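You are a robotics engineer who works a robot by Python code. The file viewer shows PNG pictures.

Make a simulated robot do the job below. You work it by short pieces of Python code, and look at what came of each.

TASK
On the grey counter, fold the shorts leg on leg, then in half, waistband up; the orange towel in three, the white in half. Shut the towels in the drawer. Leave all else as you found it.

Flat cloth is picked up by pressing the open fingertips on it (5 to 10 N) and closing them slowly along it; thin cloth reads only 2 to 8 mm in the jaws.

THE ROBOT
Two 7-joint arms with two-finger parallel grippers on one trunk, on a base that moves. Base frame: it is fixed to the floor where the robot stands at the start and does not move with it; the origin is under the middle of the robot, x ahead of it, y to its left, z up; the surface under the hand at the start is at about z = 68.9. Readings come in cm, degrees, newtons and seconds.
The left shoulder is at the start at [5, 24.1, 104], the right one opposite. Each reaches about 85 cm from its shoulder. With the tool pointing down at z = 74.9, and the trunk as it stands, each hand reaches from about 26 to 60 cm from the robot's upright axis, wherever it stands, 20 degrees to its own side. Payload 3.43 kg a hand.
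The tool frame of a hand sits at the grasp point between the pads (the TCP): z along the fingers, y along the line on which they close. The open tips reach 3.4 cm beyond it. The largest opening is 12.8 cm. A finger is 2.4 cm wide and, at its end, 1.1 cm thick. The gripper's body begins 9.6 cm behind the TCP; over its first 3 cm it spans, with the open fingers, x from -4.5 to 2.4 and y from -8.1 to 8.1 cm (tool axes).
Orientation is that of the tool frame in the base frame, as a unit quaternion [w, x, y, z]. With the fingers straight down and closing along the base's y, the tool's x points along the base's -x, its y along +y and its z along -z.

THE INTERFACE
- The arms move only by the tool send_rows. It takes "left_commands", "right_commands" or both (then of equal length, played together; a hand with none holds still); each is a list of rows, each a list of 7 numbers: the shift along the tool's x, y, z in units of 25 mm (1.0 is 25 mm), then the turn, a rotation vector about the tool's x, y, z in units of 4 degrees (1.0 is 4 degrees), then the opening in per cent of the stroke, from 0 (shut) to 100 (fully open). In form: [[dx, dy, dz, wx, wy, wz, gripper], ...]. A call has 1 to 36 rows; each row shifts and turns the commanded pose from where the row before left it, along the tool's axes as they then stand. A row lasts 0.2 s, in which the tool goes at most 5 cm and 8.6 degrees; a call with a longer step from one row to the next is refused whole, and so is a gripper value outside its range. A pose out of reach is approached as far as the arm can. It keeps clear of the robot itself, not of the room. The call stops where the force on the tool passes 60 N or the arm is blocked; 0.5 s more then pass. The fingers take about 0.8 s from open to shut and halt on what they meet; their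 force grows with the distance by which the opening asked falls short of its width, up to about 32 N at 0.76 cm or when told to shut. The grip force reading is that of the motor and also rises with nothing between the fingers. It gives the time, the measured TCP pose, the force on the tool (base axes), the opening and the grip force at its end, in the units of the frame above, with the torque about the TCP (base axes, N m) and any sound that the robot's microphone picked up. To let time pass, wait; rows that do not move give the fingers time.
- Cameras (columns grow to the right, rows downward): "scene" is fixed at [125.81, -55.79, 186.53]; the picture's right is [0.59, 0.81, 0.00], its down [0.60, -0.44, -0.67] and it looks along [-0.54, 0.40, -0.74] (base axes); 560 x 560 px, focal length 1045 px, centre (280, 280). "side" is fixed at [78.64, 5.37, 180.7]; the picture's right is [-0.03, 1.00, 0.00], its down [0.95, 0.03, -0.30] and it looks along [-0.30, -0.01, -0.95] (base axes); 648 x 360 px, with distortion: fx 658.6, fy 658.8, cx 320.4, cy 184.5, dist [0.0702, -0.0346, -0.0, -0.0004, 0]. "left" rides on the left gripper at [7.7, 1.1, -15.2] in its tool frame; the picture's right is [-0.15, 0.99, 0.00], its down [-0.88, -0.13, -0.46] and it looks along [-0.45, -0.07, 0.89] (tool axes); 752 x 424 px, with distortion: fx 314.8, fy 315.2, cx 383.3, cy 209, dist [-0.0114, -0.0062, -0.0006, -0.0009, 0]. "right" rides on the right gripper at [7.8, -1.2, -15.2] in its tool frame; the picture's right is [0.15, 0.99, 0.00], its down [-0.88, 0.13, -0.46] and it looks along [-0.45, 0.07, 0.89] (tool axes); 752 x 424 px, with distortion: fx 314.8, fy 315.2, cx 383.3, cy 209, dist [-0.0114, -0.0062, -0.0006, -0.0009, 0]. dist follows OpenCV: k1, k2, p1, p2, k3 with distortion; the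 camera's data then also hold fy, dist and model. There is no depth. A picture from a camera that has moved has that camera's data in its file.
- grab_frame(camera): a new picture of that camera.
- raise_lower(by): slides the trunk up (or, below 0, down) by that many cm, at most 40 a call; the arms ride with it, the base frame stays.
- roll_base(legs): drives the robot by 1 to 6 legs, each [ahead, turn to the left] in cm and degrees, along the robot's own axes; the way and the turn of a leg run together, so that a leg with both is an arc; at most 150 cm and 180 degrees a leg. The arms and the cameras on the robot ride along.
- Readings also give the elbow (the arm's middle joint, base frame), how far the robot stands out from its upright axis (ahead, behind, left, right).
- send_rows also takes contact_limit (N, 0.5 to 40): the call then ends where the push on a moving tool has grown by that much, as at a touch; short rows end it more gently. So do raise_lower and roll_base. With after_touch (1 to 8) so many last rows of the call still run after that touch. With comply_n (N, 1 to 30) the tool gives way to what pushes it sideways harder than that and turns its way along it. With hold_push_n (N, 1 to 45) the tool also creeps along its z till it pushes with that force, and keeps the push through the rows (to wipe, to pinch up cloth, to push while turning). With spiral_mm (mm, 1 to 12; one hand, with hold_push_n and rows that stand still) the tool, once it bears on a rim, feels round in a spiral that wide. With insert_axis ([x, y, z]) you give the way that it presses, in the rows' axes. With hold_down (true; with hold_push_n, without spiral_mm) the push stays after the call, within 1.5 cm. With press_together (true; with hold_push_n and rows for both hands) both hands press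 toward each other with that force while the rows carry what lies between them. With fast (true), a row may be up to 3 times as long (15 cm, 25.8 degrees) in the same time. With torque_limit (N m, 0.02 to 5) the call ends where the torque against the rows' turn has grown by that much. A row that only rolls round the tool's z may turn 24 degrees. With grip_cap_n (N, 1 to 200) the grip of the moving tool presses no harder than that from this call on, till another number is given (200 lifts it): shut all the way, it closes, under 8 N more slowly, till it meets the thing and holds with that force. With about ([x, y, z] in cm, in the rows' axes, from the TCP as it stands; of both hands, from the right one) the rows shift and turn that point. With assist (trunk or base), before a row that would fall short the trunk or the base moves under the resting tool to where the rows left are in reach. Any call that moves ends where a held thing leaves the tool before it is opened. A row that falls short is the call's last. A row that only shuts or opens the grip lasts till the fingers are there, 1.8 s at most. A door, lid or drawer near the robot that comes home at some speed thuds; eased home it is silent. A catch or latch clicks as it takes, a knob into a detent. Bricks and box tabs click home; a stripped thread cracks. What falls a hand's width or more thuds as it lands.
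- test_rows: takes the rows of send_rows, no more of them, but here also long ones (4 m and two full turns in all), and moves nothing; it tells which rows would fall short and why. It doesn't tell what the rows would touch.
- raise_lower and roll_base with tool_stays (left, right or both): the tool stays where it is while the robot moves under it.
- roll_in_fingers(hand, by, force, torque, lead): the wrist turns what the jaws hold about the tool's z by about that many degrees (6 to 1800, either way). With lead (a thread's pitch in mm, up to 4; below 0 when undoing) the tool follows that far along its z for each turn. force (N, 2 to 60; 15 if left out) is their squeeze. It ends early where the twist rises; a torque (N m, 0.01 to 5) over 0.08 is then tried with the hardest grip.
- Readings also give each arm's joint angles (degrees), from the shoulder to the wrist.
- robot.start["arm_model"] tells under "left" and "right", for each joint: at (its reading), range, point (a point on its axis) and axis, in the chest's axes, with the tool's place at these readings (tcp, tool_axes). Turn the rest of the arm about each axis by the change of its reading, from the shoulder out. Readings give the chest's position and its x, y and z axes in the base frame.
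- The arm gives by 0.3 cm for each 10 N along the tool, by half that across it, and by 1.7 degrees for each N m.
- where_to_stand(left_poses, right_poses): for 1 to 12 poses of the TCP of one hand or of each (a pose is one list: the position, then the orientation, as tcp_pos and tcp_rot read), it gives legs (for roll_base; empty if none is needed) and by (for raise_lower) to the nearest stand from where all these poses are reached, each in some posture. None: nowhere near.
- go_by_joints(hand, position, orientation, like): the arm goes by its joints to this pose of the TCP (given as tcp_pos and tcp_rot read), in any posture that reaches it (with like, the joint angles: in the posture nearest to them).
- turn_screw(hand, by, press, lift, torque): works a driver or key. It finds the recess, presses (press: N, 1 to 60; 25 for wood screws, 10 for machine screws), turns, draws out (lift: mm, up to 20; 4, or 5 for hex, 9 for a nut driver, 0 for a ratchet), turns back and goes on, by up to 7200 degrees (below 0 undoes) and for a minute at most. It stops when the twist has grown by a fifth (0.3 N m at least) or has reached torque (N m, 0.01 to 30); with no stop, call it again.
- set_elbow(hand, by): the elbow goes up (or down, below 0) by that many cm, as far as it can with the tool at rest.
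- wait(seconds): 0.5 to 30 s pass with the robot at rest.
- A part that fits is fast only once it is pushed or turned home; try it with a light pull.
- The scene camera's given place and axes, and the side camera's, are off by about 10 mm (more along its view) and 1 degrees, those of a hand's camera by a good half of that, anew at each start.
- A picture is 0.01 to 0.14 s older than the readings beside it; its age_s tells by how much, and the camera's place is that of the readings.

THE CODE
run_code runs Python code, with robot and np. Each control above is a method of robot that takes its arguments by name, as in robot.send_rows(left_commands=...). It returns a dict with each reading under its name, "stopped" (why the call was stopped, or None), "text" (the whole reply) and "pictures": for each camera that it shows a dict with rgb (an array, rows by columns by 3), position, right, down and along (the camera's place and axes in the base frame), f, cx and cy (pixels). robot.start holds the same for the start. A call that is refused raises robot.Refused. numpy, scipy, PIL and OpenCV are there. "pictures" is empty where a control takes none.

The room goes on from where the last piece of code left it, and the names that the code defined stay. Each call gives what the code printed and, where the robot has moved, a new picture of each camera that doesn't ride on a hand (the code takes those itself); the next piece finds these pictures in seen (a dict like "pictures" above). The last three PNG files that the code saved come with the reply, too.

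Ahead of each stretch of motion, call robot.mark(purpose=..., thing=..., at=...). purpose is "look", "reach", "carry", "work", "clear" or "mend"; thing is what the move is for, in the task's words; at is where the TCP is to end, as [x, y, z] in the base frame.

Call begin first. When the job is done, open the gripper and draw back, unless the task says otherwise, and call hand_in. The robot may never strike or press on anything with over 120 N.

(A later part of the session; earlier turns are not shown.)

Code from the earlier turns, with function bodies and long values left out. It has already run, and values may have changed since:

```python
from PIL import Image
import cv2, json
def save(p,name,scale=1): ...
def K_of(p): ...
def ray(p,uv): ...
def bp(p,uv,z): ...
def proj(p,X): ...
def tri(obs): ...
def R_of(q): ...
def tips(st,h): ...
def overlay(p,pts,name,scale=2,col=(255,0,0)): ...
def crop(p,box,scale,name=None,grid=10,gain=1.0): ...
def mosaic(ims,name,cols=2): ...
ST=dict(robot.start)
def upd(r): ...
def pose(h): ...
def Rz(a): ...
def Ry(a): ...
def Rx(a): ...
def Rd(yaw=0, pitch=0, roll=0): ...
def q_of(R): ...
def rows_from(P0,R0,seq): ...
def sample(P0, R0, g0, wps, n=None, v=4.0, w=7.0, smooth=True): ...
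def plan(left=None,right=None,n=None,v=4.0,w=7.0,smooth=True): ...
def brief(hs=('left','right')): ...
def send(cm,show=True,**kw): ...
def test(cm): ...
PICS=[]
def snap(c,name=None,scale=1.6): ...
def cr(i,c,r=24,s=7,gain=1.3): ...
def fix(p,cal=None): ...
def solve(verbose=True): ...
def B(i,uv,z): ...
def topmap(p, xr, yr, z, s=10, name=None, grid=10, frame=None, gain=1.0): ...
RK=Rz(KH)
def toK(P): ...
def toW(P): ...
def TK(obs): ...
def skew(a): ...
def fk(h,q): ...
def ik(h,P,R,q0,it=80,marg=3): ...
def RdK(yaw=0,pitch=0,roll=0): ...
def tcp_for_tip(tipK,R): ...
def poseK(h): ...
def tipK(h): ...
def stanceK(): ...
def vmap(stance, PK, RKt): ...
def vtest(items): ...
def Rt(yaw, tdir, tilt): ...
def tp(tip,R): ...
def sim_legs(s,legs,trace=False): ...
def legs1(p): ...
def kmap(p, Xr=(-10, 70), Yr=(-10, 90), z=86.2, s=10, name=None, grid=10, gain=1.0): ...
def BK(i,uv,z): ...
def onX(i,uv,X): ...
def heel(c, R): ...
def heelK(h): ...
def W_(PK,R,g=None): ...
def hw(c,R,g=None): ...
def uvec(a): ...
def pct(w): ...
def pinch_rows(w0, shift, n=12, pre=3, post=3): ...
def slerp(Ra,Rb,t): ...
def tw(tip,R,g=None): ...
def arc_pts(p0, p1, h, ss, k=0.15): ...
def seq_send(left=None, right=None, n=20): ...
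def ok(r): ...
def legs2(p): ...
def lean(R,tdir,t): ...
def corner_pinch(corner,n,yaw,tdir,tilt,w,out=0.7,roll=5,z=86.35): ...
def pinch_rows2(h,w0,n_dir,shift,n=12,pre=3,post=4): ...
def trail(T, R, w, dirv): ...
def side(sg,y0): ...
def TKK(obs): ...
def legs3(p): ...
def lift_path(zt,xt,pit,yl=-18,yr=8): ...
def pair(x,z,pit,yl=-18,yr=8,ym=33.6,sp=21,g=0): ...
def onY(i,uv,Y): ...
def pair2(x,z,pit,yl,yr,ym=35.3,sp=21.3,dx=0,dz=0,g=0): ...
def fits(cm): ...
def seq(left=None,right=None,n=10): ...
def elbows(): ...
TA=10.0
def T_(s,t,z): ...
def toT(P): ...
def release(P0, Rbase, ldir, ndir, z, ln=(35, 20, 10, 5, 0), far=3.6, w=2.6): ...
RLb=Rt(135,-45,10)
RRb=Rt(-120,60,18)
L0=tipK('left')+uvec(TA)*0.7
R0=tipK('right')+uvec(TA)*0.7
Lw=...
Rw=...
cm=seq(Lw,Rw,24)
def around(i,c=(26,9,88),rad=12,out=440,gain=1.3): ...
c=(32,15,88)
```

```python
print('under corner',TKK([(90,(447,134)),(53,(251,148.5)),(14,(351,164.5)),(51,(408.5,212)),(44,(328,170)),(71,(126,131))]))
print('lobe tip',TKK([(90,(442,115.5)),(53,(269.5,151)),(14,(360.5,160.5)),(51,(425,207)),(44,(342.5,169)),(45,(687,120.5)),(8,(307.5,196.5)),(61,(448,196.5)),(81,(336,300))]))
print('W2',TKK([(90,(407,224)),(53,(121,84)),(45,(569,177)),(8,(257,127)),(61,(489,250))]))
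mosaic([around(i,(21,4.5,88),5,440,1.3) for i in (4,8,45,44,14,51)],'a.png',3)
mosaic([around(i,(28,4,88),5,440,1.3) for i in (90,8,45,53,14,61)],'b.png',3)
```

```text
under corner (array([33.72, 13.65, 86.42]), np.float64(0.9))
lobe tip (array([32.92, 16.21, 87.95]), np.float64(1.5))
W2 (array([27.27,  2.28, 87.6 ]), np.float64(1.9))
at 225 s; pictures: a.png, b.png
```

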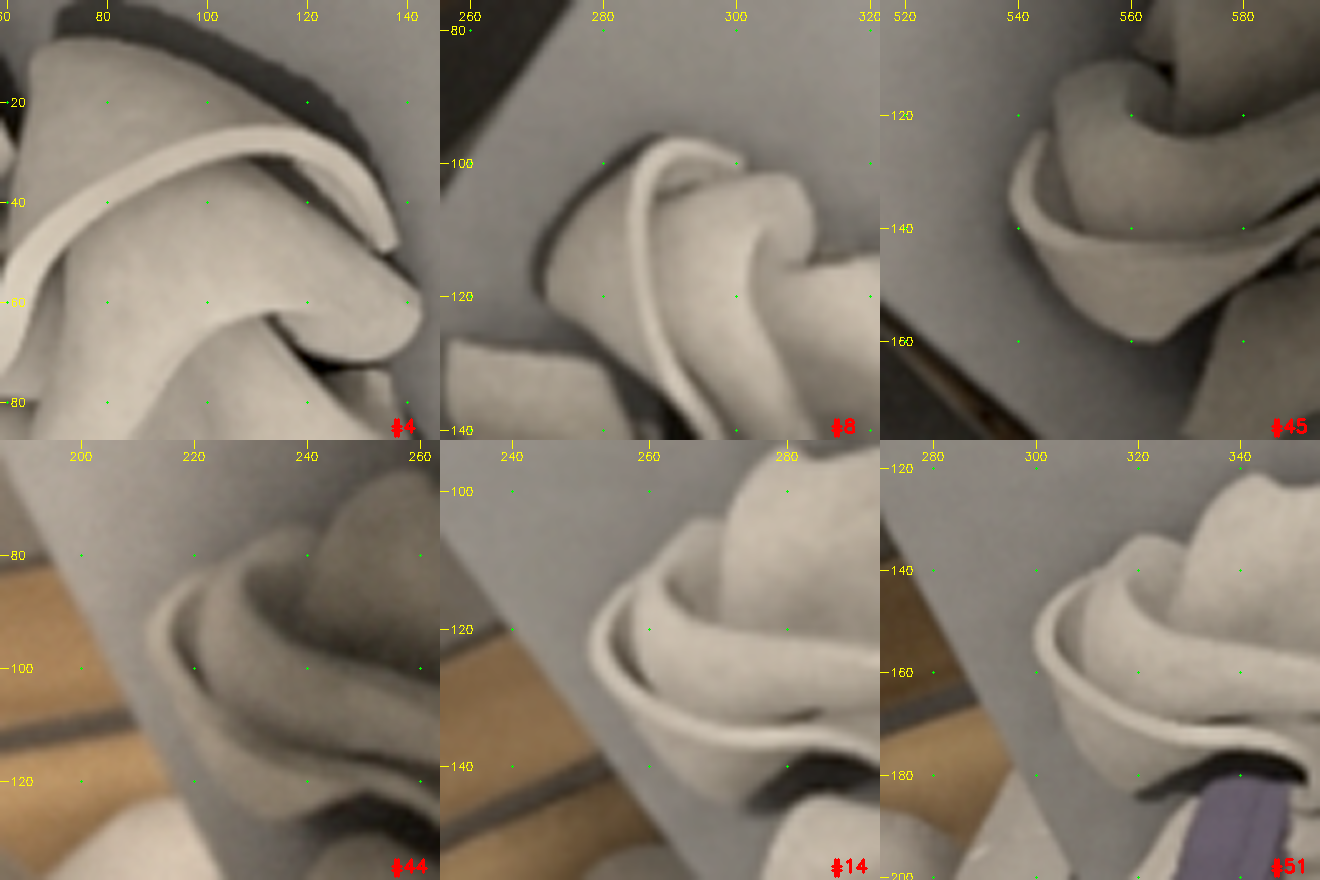

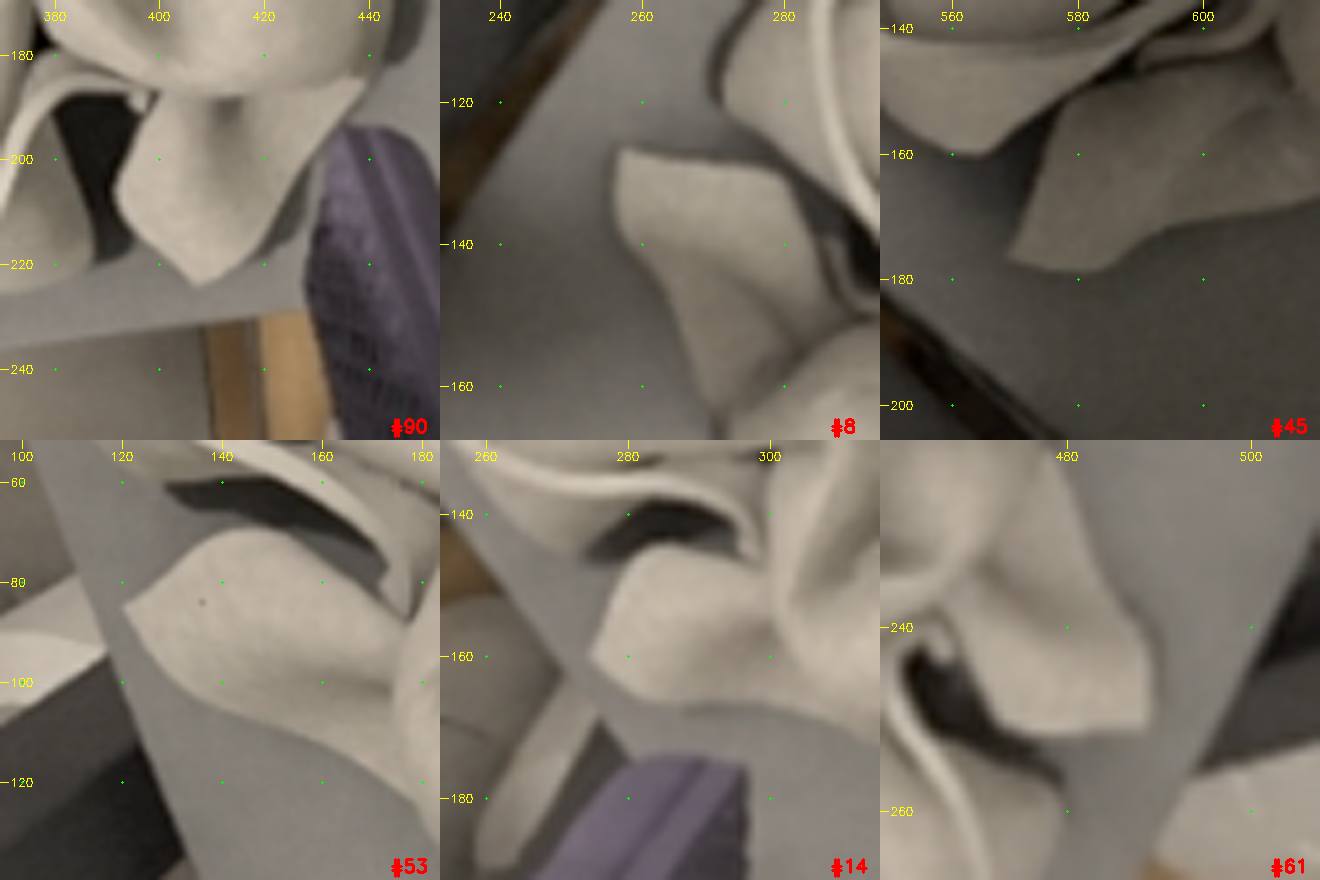

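```python
import time
brief(ST) if False else None
print(ST.keys())
```

```text
dict_keys(['stopped', 'text', 'time_s', 'left_tcp_pos', 'left_tcp_rot', 'left_contact_force', 'left_torque', 'left_width', 'left_finger_force', 'left_joint angles', 'left_elbow', 'right_tcp_pos', 'right_tcp_rot', 'right_contact_force', 'right_torque', 'right_width', 'right_finger_force', 'right_joint angles', 'right_elbow', 'trunk travel left (down, up)', 'robot x, y, heading', 'stands out', 'chest position', 'chest axes', 'pictures', 'arm_model', "right joints allow a turn about the tool's z of", "left joints allow a turn about the tool's z of", 'heard', 'stopped in row 10 (left hand)', 'cut short', 'stopped in row 7 (right hand)', 'left_mean force', 'right_mean force', 'stopped in row 6 (left hand)', 'stops so far', 'stopped in leg 3', 'stopped in leg 2', 'stopped in row 8 (right hand)'])
at 225 s; pictures: none, as the robot has not moved
```

```python
a=snap('left','l.png');b=snap('right','r.png');c=snap('scene');d=snap('side')
mosaic([cv2.resize(c['rgb'],(700,700)),cv2.resize(d['rgb'],(1166,648))],'m.png')
brief(); print(stanceK())
```

```text
pic 91 left
pic 92 right
pic 93 scene
pic 94 side
left P [ 64.98 -52.68 111.46] z [-0.08 -0.05 -1.  ] y [ 0.51  0.86 -0.08] F [0.9, -1.0, 1.4] w 4.8 gf 0.1 elb [94.2, -41.5, 127.8] J [113.5, 16.9, -88.8, 77.5, -70.7, 97.4, -47.5]
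right P [ 41.67 -47.33 111.44] z [ 0.08 -0.07 -0.99] y [-0.43 -0.9   0.03] F [-0.9, -0.3, 1.5] w 4.8 gf 0.3 elb [22.1, -22.8, 126.4] J [115.7, 41.3, -91.3, 90.5, -69.3, 98.9, -22.9]
t 225.2 base [69.3, -3.87, -100.5] chest [69.33, -3.69, 115.74] stopped None
[-22.92  31.63   0.07]
at 225 s; pictures: l.png, r.png
```

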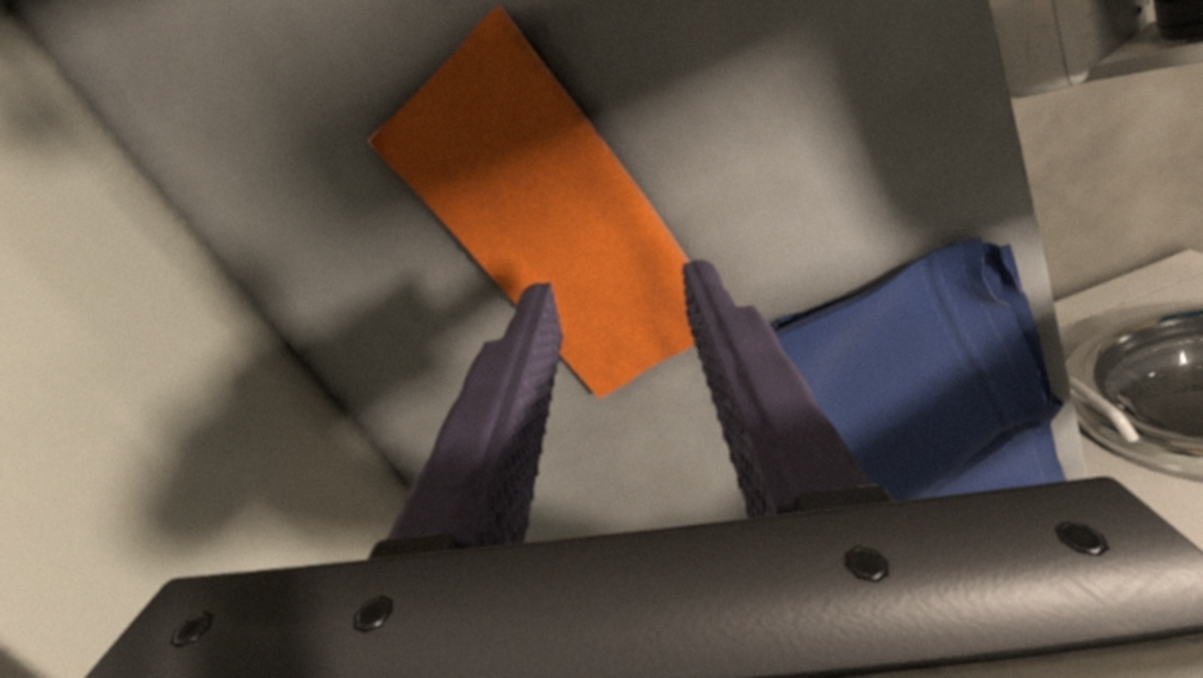

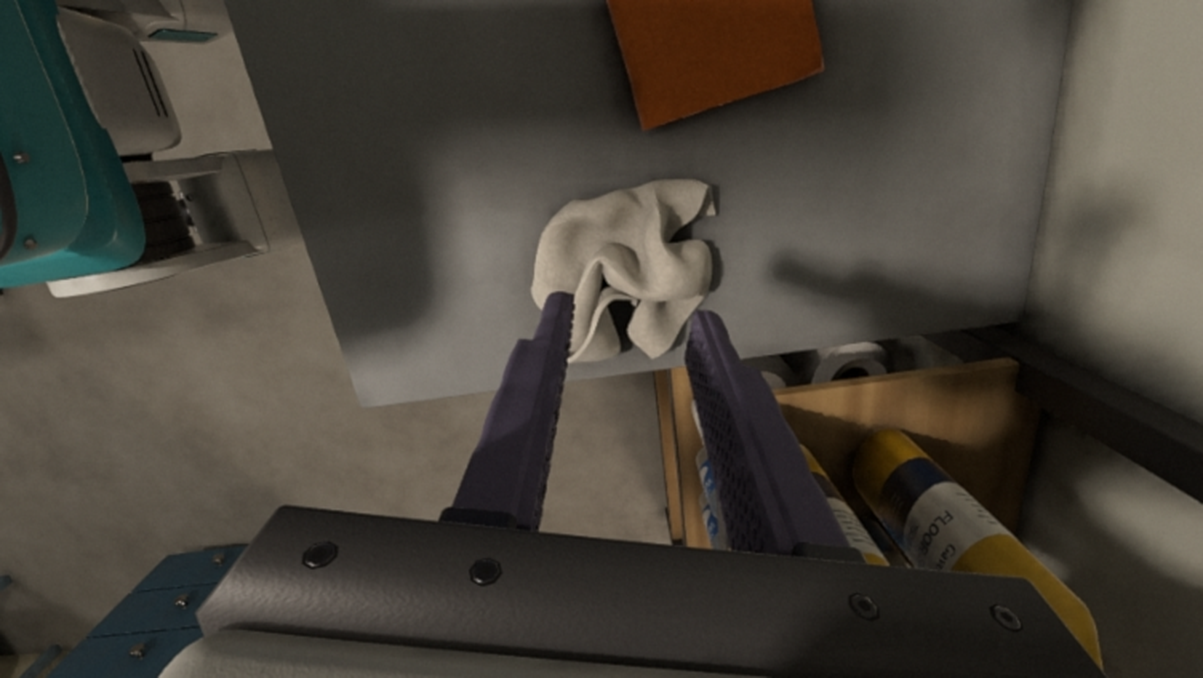

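```python
kmap(PICS[92],(10,42),(-4,24),87.5,28,'k.png',2,1.3)
Image.open('m.png').save('m2.png')
ids=[p['id'] for p in PICS if p['cam'] in('left','right','side','scene')]
vis=[]
for i in ids:
    p=fix(PICS[i]);c=toW((26,9,88));v=c-p['position']
    if v@p['along']<=0: continue
    uv=proj(p,c);H,W=p['rgb'].shape[:2]
    if 20<uv[0]<W-20 and 20<uv[1]<H-20: vis.append((i,p['cam'],round(np.linalg.norm(v)),np.round(toK(p['position'])).tolist()))
print(vis)
```

```text
[(4, 'right', 45, [-4.0, -2.0, 120.0]), (8, 'right', 56, [-3.0, 4.0, 135.0]), (14, 'right', 55, [10.0, 32.0, 135.0]), (29, 'right', 62, [24.0, 57.0, 127.0]), (31, 'right', 51, [20.0, 42.0, 127.0]), (36, 'right', 51, [45.0, 52.0, 108.0]), (44, 'left', 45, [11.0, 28.0, 126.0]), (45, 'right', 50, [-5.0, 2.0, 126.0]), (50, 'right', 50, [-5.0, 2.0, 126.0]), (51, 'right', 43, [9.0, 17.0, 126.0]), (52, 'left', 51, [2.0, 48.0, 110.0]), (53, 'right', 38, [13.0, 25.0, 120.0]), (55, 'left', 51, [2.0, 48.0, 110.0]), (58, 'right', 68, [10.0, 24.0, 152.0]), (60, 'left', 77, [-5.0, 53.0, 143.0]), (61, 'right', 72, [4.0, 22.0, 155.0]), (64, 'right', 72, [4.0, 22.0, 155.0]), (66, 'left', 77, [-5.0, 53.0, 143.0]), (71, 'left', 55, [21.0, 51.0, 124.0]), (72, 'right', 49, [44.0, 26.0, 131.0]), (81, 'right', 22, [15.0, 21.0, 102.0]), (84, 'right', 31, [6.0, 23.0, 108.0]), (85, 'left', 38, [7.0, 38.0, 104.0]), (86, 'right', 29, [7.0, 24.0, 105.0]), (90, 'right', 41, [24.0, 20.0, 128.0]), (92, 'right', 41, [24.0, 20.0, 128.0])]
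at 225 s; pictures: k.png
```

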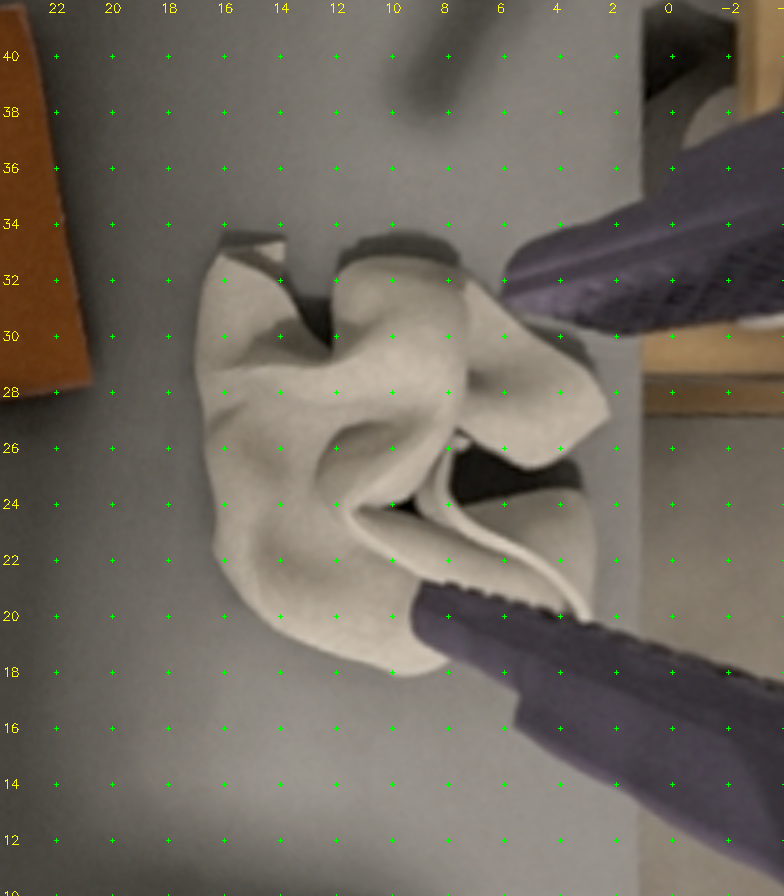

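```python
mosaic([around(i,rad=11,out=480) for i in (92,81,84,86,72,85)],'m.png',3)
mosaic([around(i,rad=11,out=480) for i in (4,45,51,53,44,36)],'m2.png',3)
```

```text
at 225 s; pictures: m.png, m2.png
```

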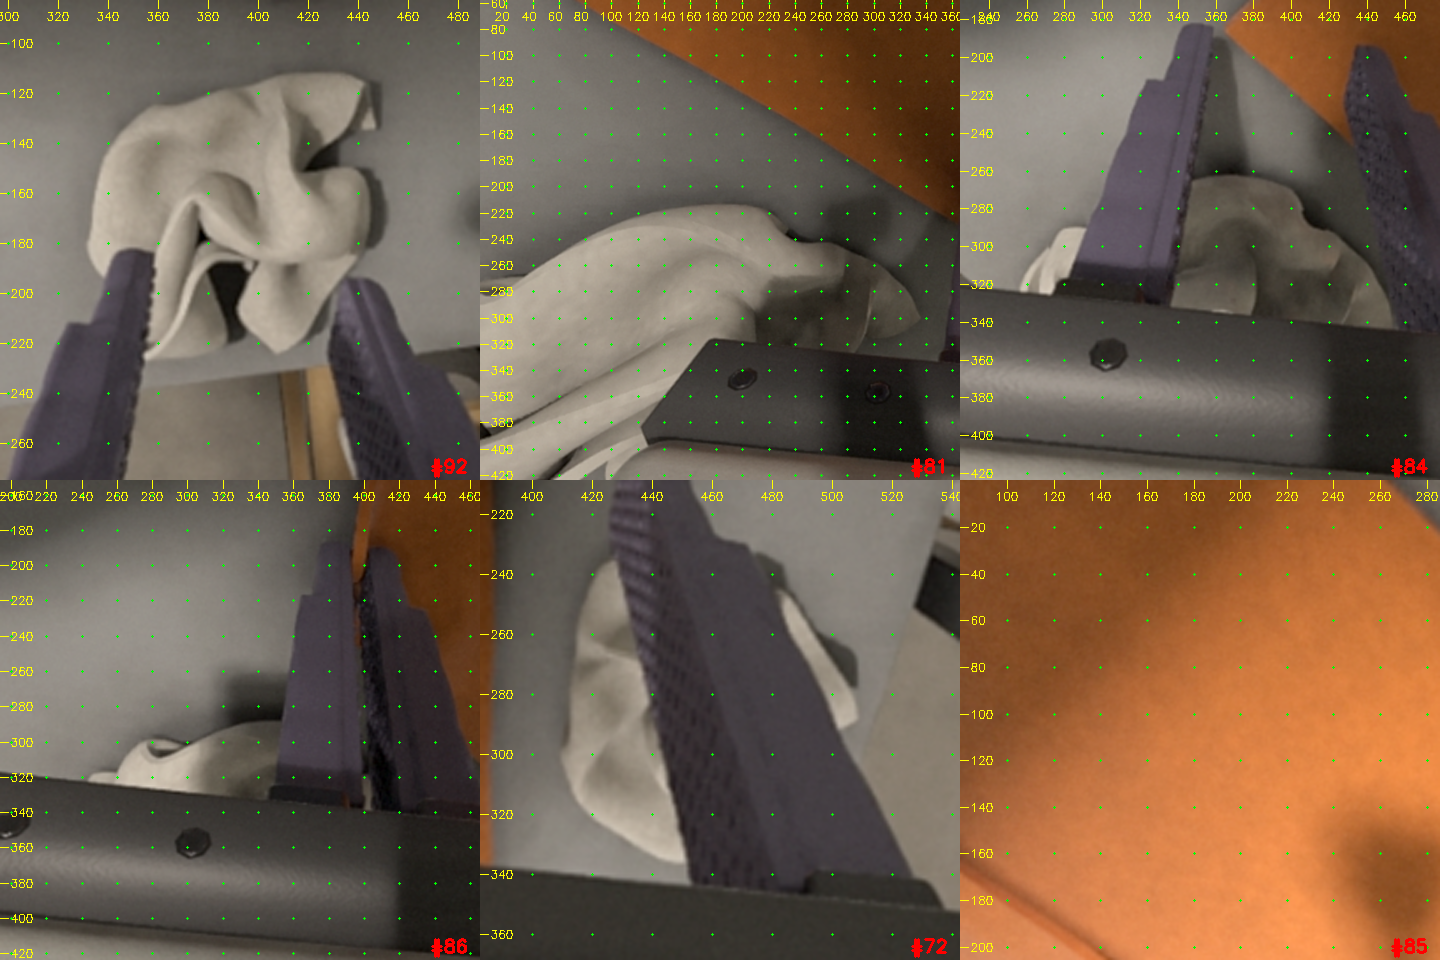

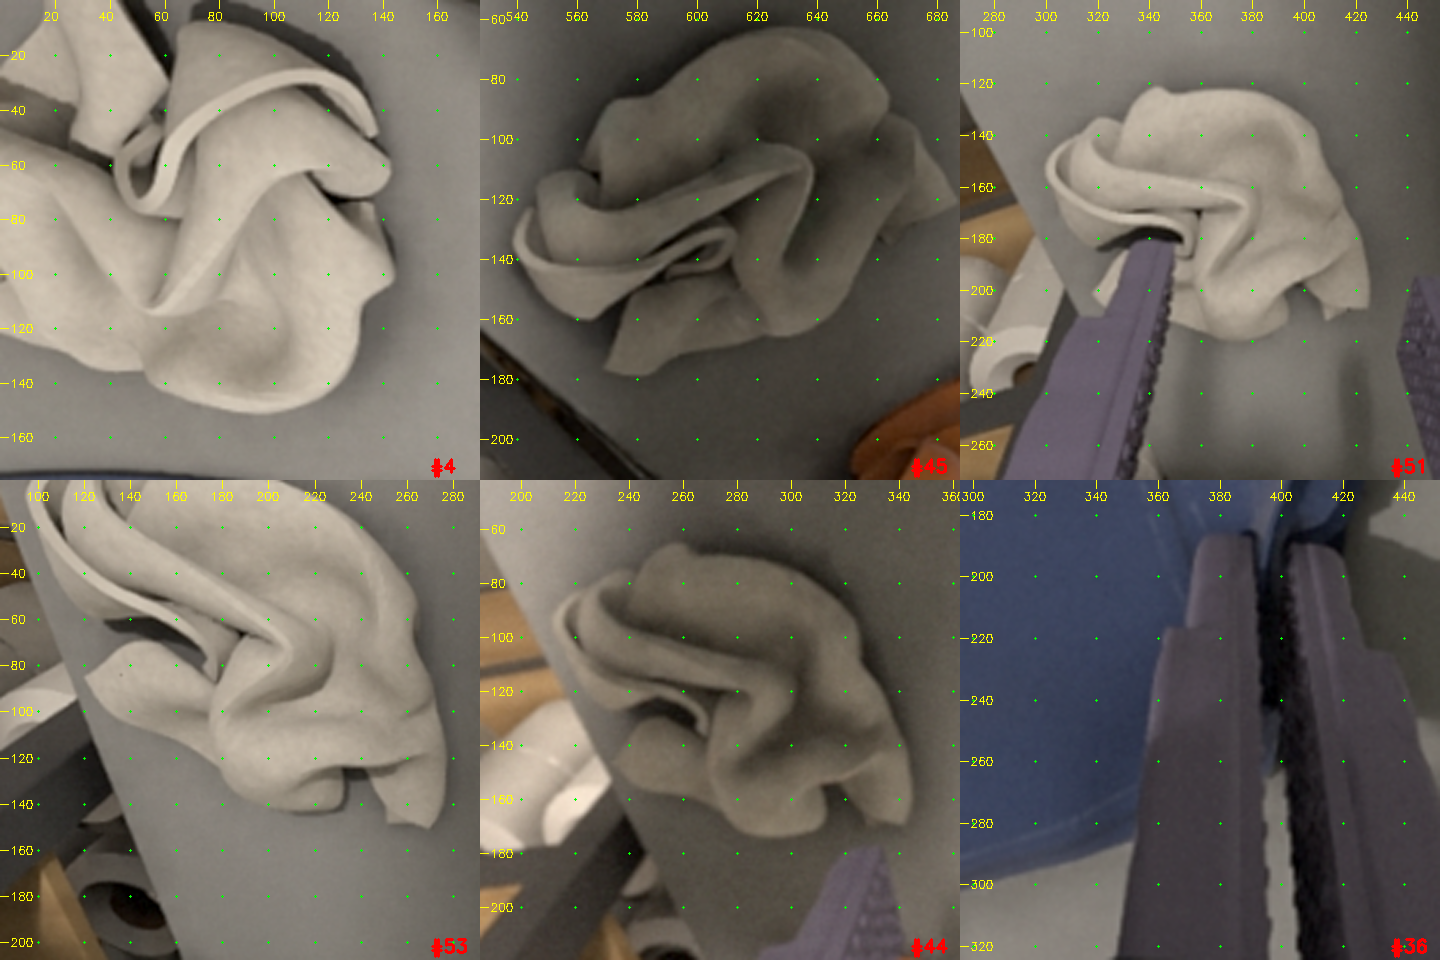

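```python
for hd in (-12,-15,-20):
    S=(-22.92,31.63,hd)
    RL=lean(Rt(15,15,15),105,3); cL=np.array([33.2,15.0,86.3])
    cR,RR=corner_pinch((27.3,2.3),87,-183,-3,20,4.6)
    Rwait=tp([22,-2,104],Rt(-165,15,20))
    Lup=tp([29,22,94],Rt(45,-30,12))
    print(hd)
    vtest([(S,heel(cL+[0,0,7],RL).__class__ and (heel(cL+[0,0,7],RL),RL),Rwait),(S,(heel(cL,RL),RL),Rwait),(S,Lup,Rwait),(S,Lup,(heel(cR+[0,0,7],RR),RR)),(S,Lup,(heel(cR,RR),RR))])
print(ST['stands out'], ST['trunk travel left (down, up)'])
```

```text
-12
every row is in reach
-15
every row is in reach
-20
every row is in reach
[55.0, 28.0, 37.0, 49.0] [-32.9, 7.2]
at 225 s; pictures: scene, side
```

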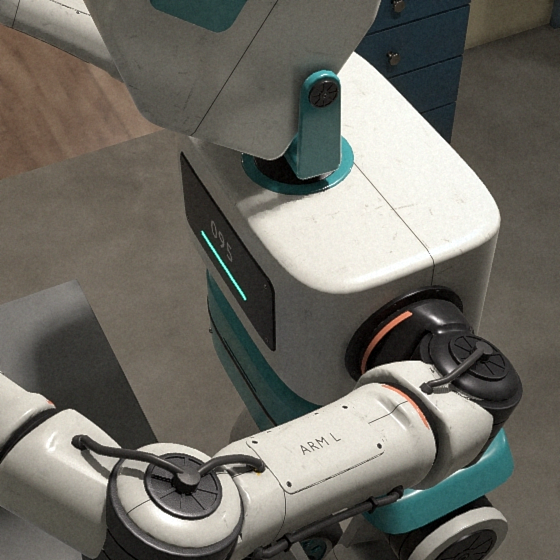

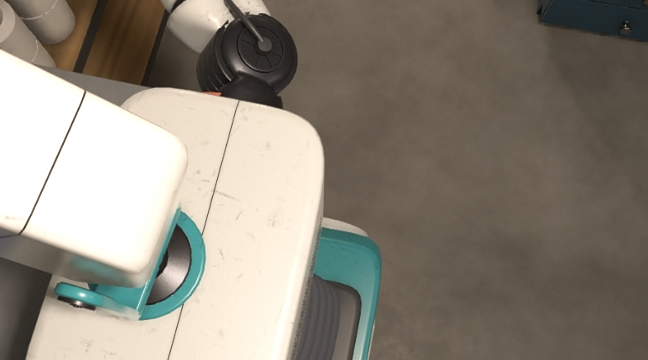

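```python
def pairK(x,z,pit,yl,yr,ym,sp,dx=0,dz=0,tl=None,tr=None):
    return tp([x,ym+sp/2,z],Rt(yl,(yl if tl is None else tl),pit)),tp([x+dx,ym-sp/2,z+dz],Rt(yr-180,(yr if tr is None else tr),pit))
for hd in (0,-15):
    S=(-22.92,31.63,hd)
    print(hd)
    it=[(S,(heel(cL,RL),RL),Rwait),(S,Lup,(heel(cR,RR),RR))]
    for x,z,pit,yl,yr,tl,tr in ((20,105,25,30,15,-20,15),(14,128,40,10,30,-30,20),(20,128,40,10,30,-30,20),(10,115,20,20,30,-30,20),(3,107,10,30,30,-30,20),(12,98,20,40,40,-10,20),(22,89,30,45,45,0,10)):
        it.append((S,*pairK(x,z,pit,yl,yr,17,22,tl=tl,tr=tr)))
    vtest(it)
p=fix(PICS[93])
for P in ((10,6,130),(10,28,130),(10,6,88),(10,28,88),(18,6,130),(18,28,130),(18,6,88),(18,28,88)): print(P,proj(p,toW(P)))
```

```text
0
left hand would fall short: row 1, 2, 4, 5, 6, 7, 8 (row 1: the arm would meet the robot's body; short by 9.8 cm and 18.0 degrees; another posture of the arm reaches the last pose; with assist the robot looks for a place from which the rows are in reach)
-15
left hand would fall short: row 6, 7, 8, 9 (row 6: the arm would meet the robot's body; short by 5.7 cm and 9.0 degrees; another posture of the arm reaches the last pose; with assist the robot looks for a place from which the rows are in reach)
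(10, 6, 130) [-74.36  33.3 ]
(10, 28, 130) [ -9.27 172.95]
(10, 6, 88) [ 11.87 323.26]
(10, 28, 88) [ 69.54 459.13]
(18, 6, 130) [-161.57   55.99]
(18, 28, 130) [-108.77  203.4 ]
(18, 6, 88) [-52.39 345.9 ]
(18, 28, 88) [ -1.11 487.32]
at 225 s; pictures: scene, side
```

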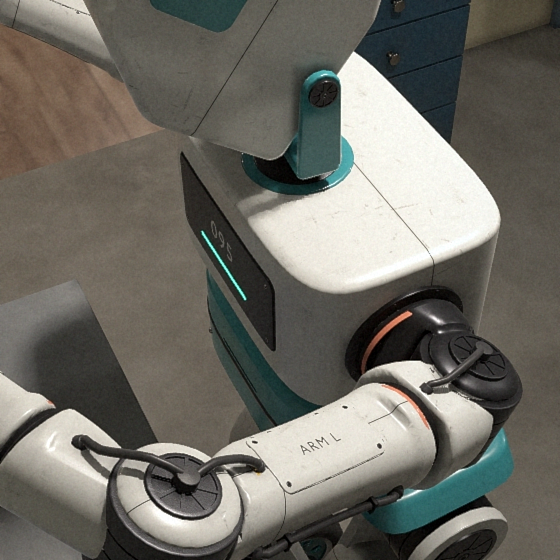

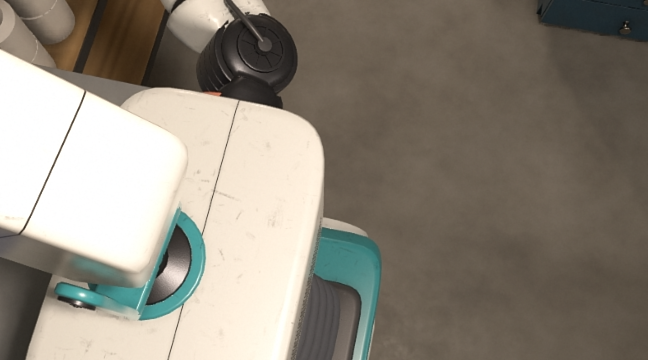

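```python
robot.mark(purpose='reach',thing='white towel',at=toW([33,15,93]).tolist())
r=upd(robot.roll_base(legs=[[0,-15]]))
print(r['stopped'],stanceK(),tipK('left'),tipK('right'))
a=snap('left','l.png');b=snap('right','r.png')
```

```text
None [-22.94  31.66 -14.73] [ 25.58  23.13 108.02] [ 18.49   0.91 108.03]
pic 95 left
pic 96 right
at 227 s; pictures: scene, side, l.png, r.png
```

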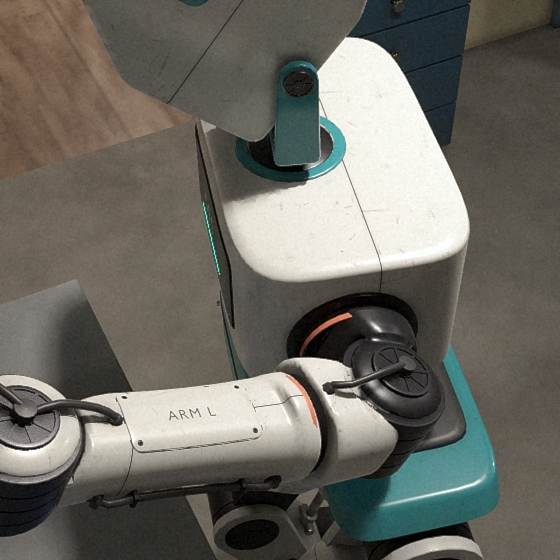

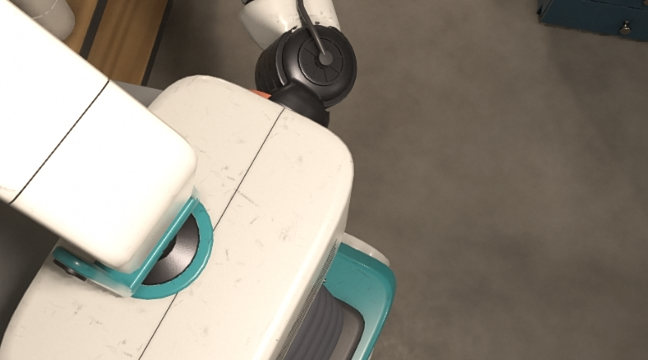

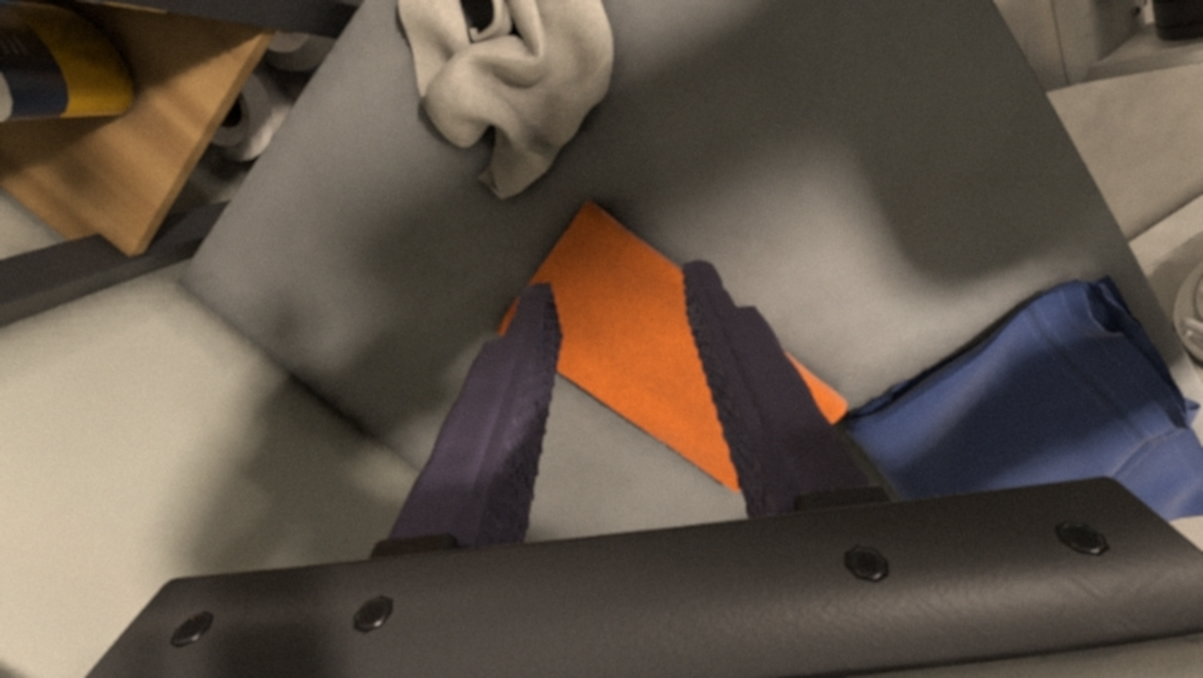

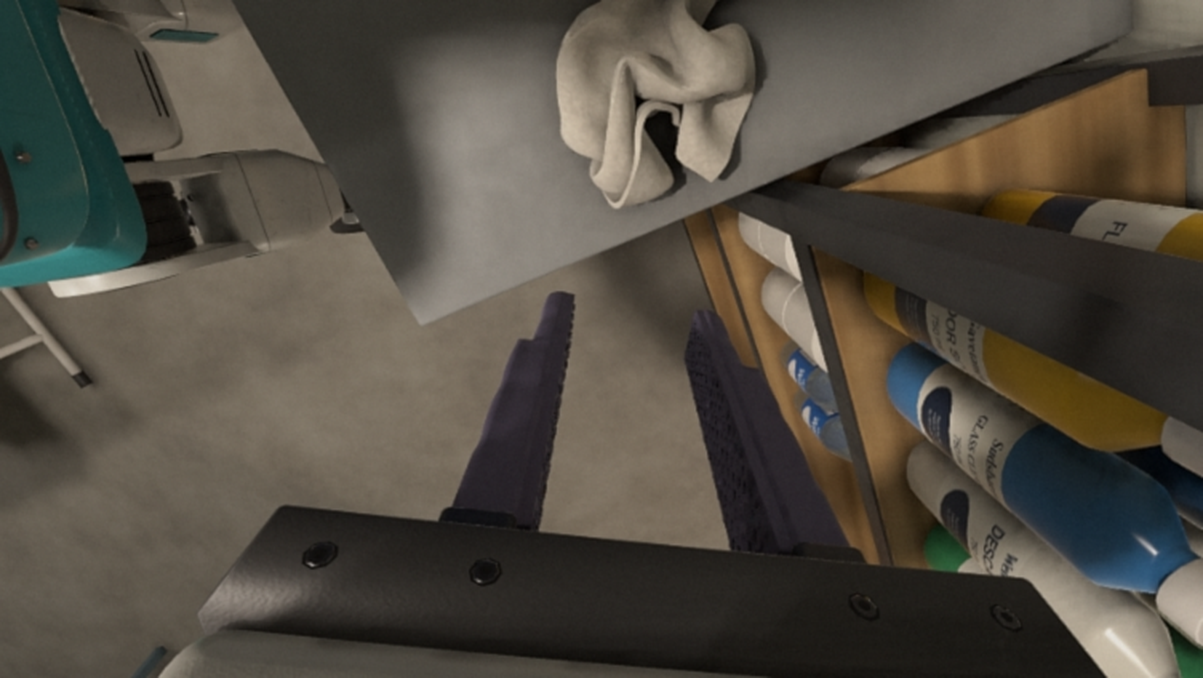

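```python
def ray(i,uv):
    c=toK(fix(PICS[i])['position']);q=BK(i,uv,0);d=q-c;return c,d/np.linalg.norm(d)
for i,pts in ((96,[(760,215),(1000,333),(1195,435),(850,190),(1195,255),(1195,400)]),(95,[(340,35),(200,12),(100,0)])):
    for uv in pts:
        c,d=ray(i,np.array(uv)/1.6);print(i,uv,c,'bearing',np.degrees(np.arctan2(d[1],d[0])).round(1),d)
mosaic([around(96,c=(25,6,88),rad=9,out=600),around(95,c=(31,14,87),rad=6,out=600),around(92,c=(30,12,87),rad=6,out=600),around(53,c=(31,14,87),rad=6,out=600)],'m.png',2)
```

```text
Traceback (most recent call last):
  File "code23", line 20, in BK
    def BK(i,uv,z): return toK(B(i,uv,z))
                               ~^^^^^^^^
  File "code11", line 2, in B
    def B(i,uv,z): return bp(fix(PICS[i]),uv,z)
                          ~~^^^^^^^^^^^^^^^^^^^
  File "code2", line 11, in bp
    d=ray(p,uv); o=np.array(p['position'])
  File "code91", line 3, in ray
    c=toK(fix(PICS[i])['position']);q=BK(i,uv,0);d=q-c;return c,d/np.linalg.norm(d)
              ~~~~^^^
TypeError: list indices must be integers or slices, not dict
at 227 s; pictures: none, as the robot has not moved
```

```python
def ray(p,uv):
    K,D=K_of(p)
    n=cv2.undistortPoints(np.array(uv,float).reshape(-1,1,2),K,D).reshape(-1,2)
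    d=n[:,:1]*np.array(p['right'])+n[:,1:]*np.array(p['down'])+np.array(p['along'])
    return d
def rayK(i,uv):
    p=fix(PICS[i]);d=ray(p,uv)[0]@RK;return toK(p['position']),d/np.linalg.norm(d)
for i,pts in ((96,[(760,215),(1000,333),(1195,435),(850,190),(1195,255),(1195,400)]),(95,[(340,35),(200,12),(100,0)])):
    for uv in pts:
        c_,d_=rayK(i,np.array(uv)/1.6);print(i,uv,c_,'bearing',np.degrees(np.arctan2(d_[1],d_[0])).round(1),d_)
mosaic([around(96,c=(25,6,88),rad=9,out=600),around(95,c=(31,14,87),rad=6,out=600),around(92,c=(30,12,87),rad=6,out=600),around(53,c=(31,14,87),rad=6,out=600)],'m.png',2)
```

```text
96 (760, 215) [ 19.81   8.31 127.68] bearing -44.3 [ 0.24 -0.23 -0.94]
96 (1000, 333) [ 19.81   8.31 127.68] bearing -45.8 [ 0.49 -0.5  -0.71]
96 (1195, 435) [ 19.81   8.31 127.68] bearing -46.4 [ 0.59 -0.62 -0.52]
96 (850, 190) [ 19.81   8.31 127.68] bearing -31.9 [ 0.39 -0.24 -0.89]
96 (1195, 255) [ 19.81   8.31 127.68] bearing -31.7 [ 0.68 -0.42 -0.6 ]
96 (1195, 400) [ 19.81   8.31 127.68] bearing -43.7 [ 0.61 -0.58 -0.54]
95 (340, 35) [ 19.82  18.75 125.92] bearing -53.3 [ 0.3  -0.4  -0.87]
95 (200, 12) [ 19.82  18.75 125.92] bearing -53.1 [ 0.39 -0.51 -0.77]
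95 (100, 0) [ 19.82  18.75 125.92] bearing -52.7 [ 0.44 -0.57 -0.7 ]
at 227 s; pictures: m.png
```

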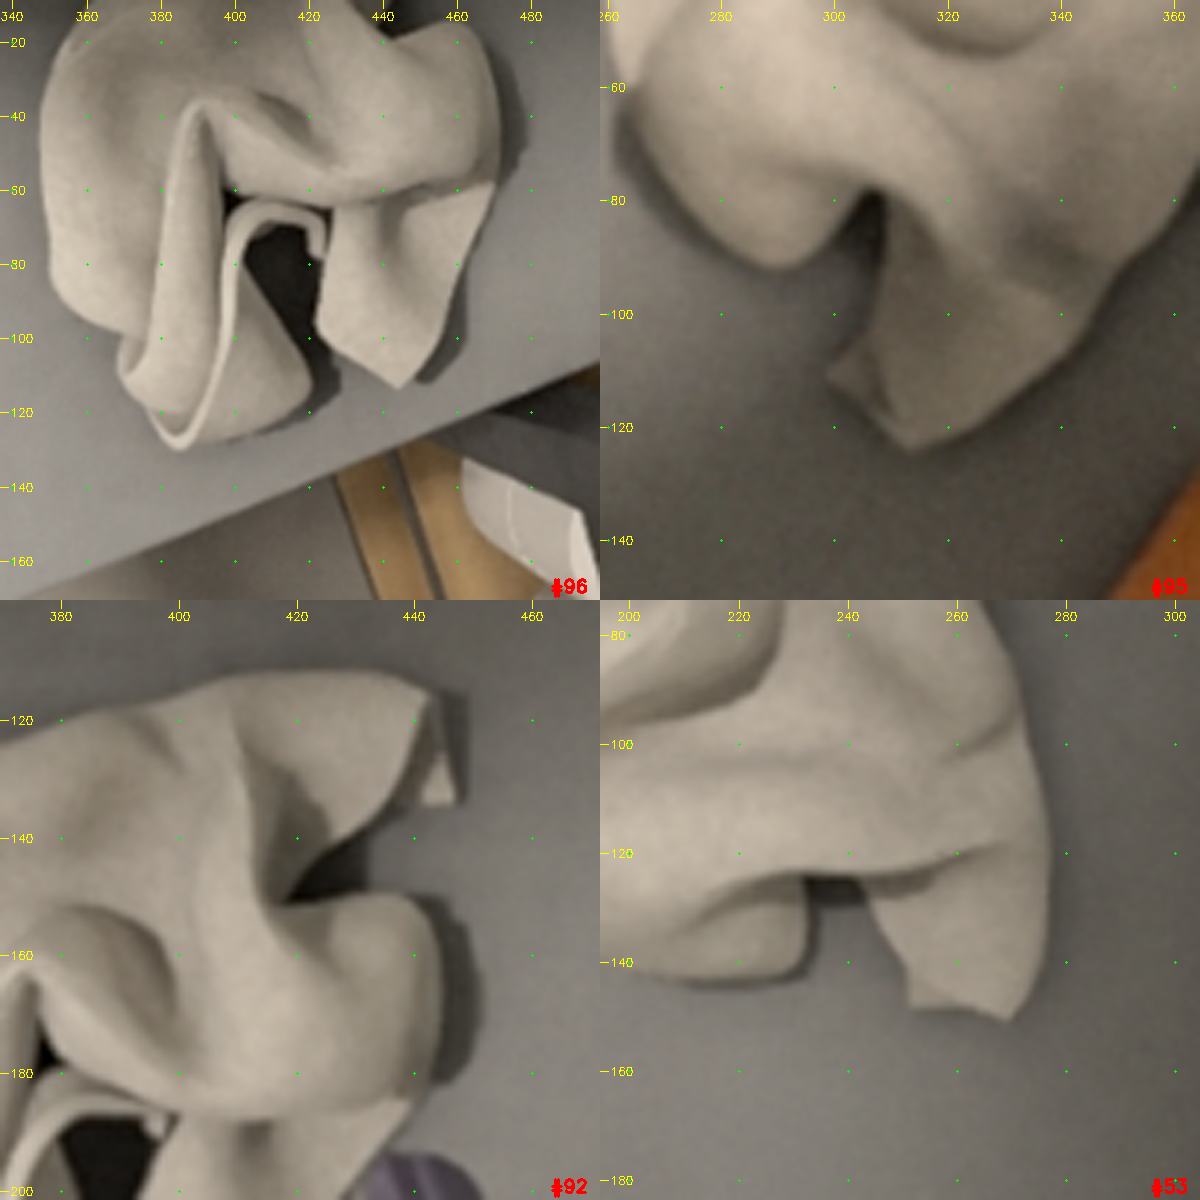

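```python
RL=lean(Rt(15,15,12),105,3); cL=np.array([31.8,14.85,86.2])
cm=plan(left=[hw(cL+[-1,2,13],slerp(poseK('left')[1],RL,0.7),pct(5)),hw(cL+[0,0,6],RL,pct(5))],right=[tw([20,-2,104],Rt(-165,15,20),pct(4.6))])
r=test(cm)
if ok(r):
    robot.mark(purpose='reach',thing='white towel',at=toW(heel(cL,RL)).tolist())
    send(cm)
    a=snap('left','l.png');b=snap('right','r.png')
    print(heelK('left'),tipK('right'))
```

```text
9 rows: every row is in reach
left P [ 42.6  -55.02  95.8 ] z [ 0.07 -0.2  -0.98] y [1.   0.08 0.05] F [1.7, -0.9, -1.1] w 4.8 gf 0.0 elb [70.1, -42.9, 119.8] J [98.4, -8.6, -100.6, 46.7, -88.1, 89.1, -95.9]
right P [ 28.24 -38.7  107.18] z [ 0.02 -0.34 -0.94] y [-1.   -0.07  0.  ] F [-0.2, -0.3, 0.8] w 4.51 gf 0.1 elb [15.8, -3.7, 123.2] J [112.9, 54.8, -93.5, 106.6, -80.9, 82.3, 23.0]
t 228.9 base [69.32, -3.86, -115.3] chest [69.33, -3.69, 115.75] stopped None
pic 97 left
pic 98 right
[31.8  14.85 92.24] [ 19.98  -2.05 103.99]
at 229 s; pictures: scene, side, l.png, r.png
```

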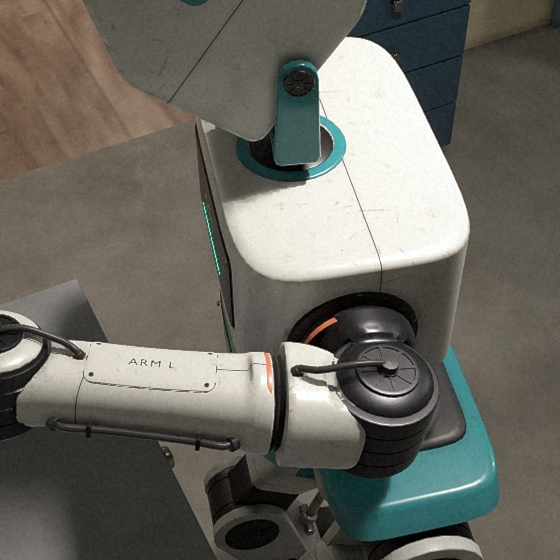

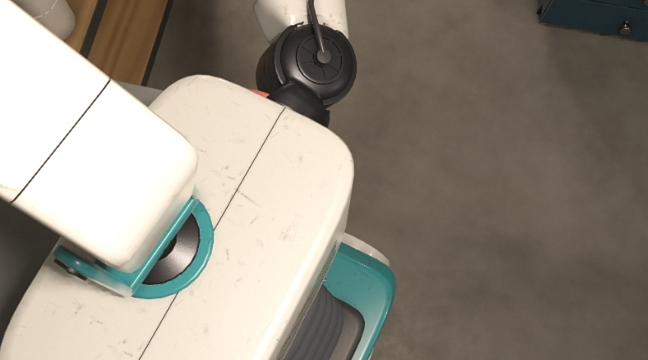

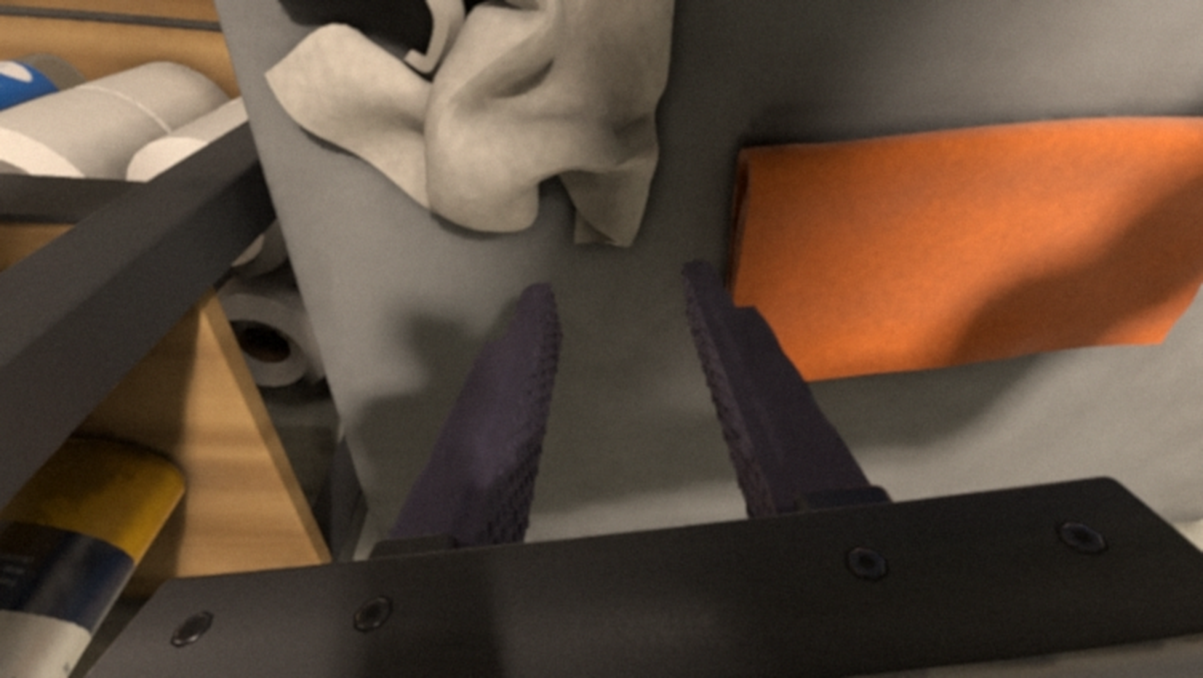

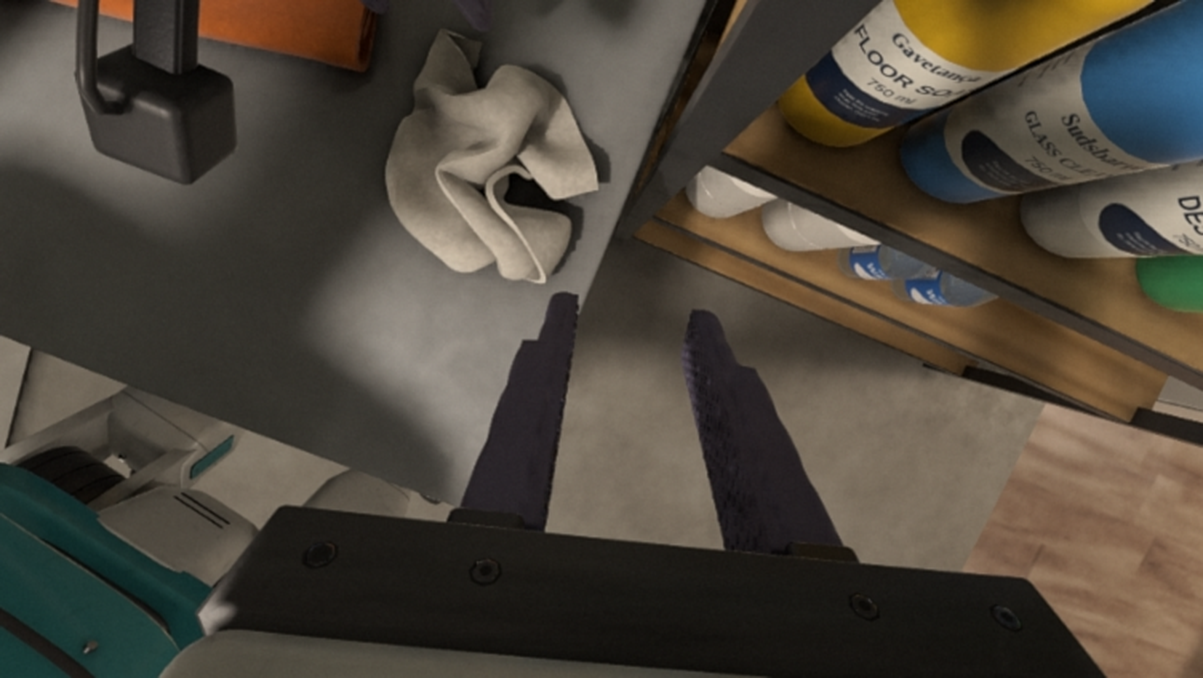

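```python
mosaic([cr(97,(375,125),50,7),cr(97,(220,60),60,6),cr(98,(295,50),50,7),cr(98,(335,125),50,7)],'m.png',2)
kmap(PICS[97],(22,40),(-1,23),86.6,36,'k.png',1,1.3)
```

```text
at 229 s; pictures: m.png, k.png
```

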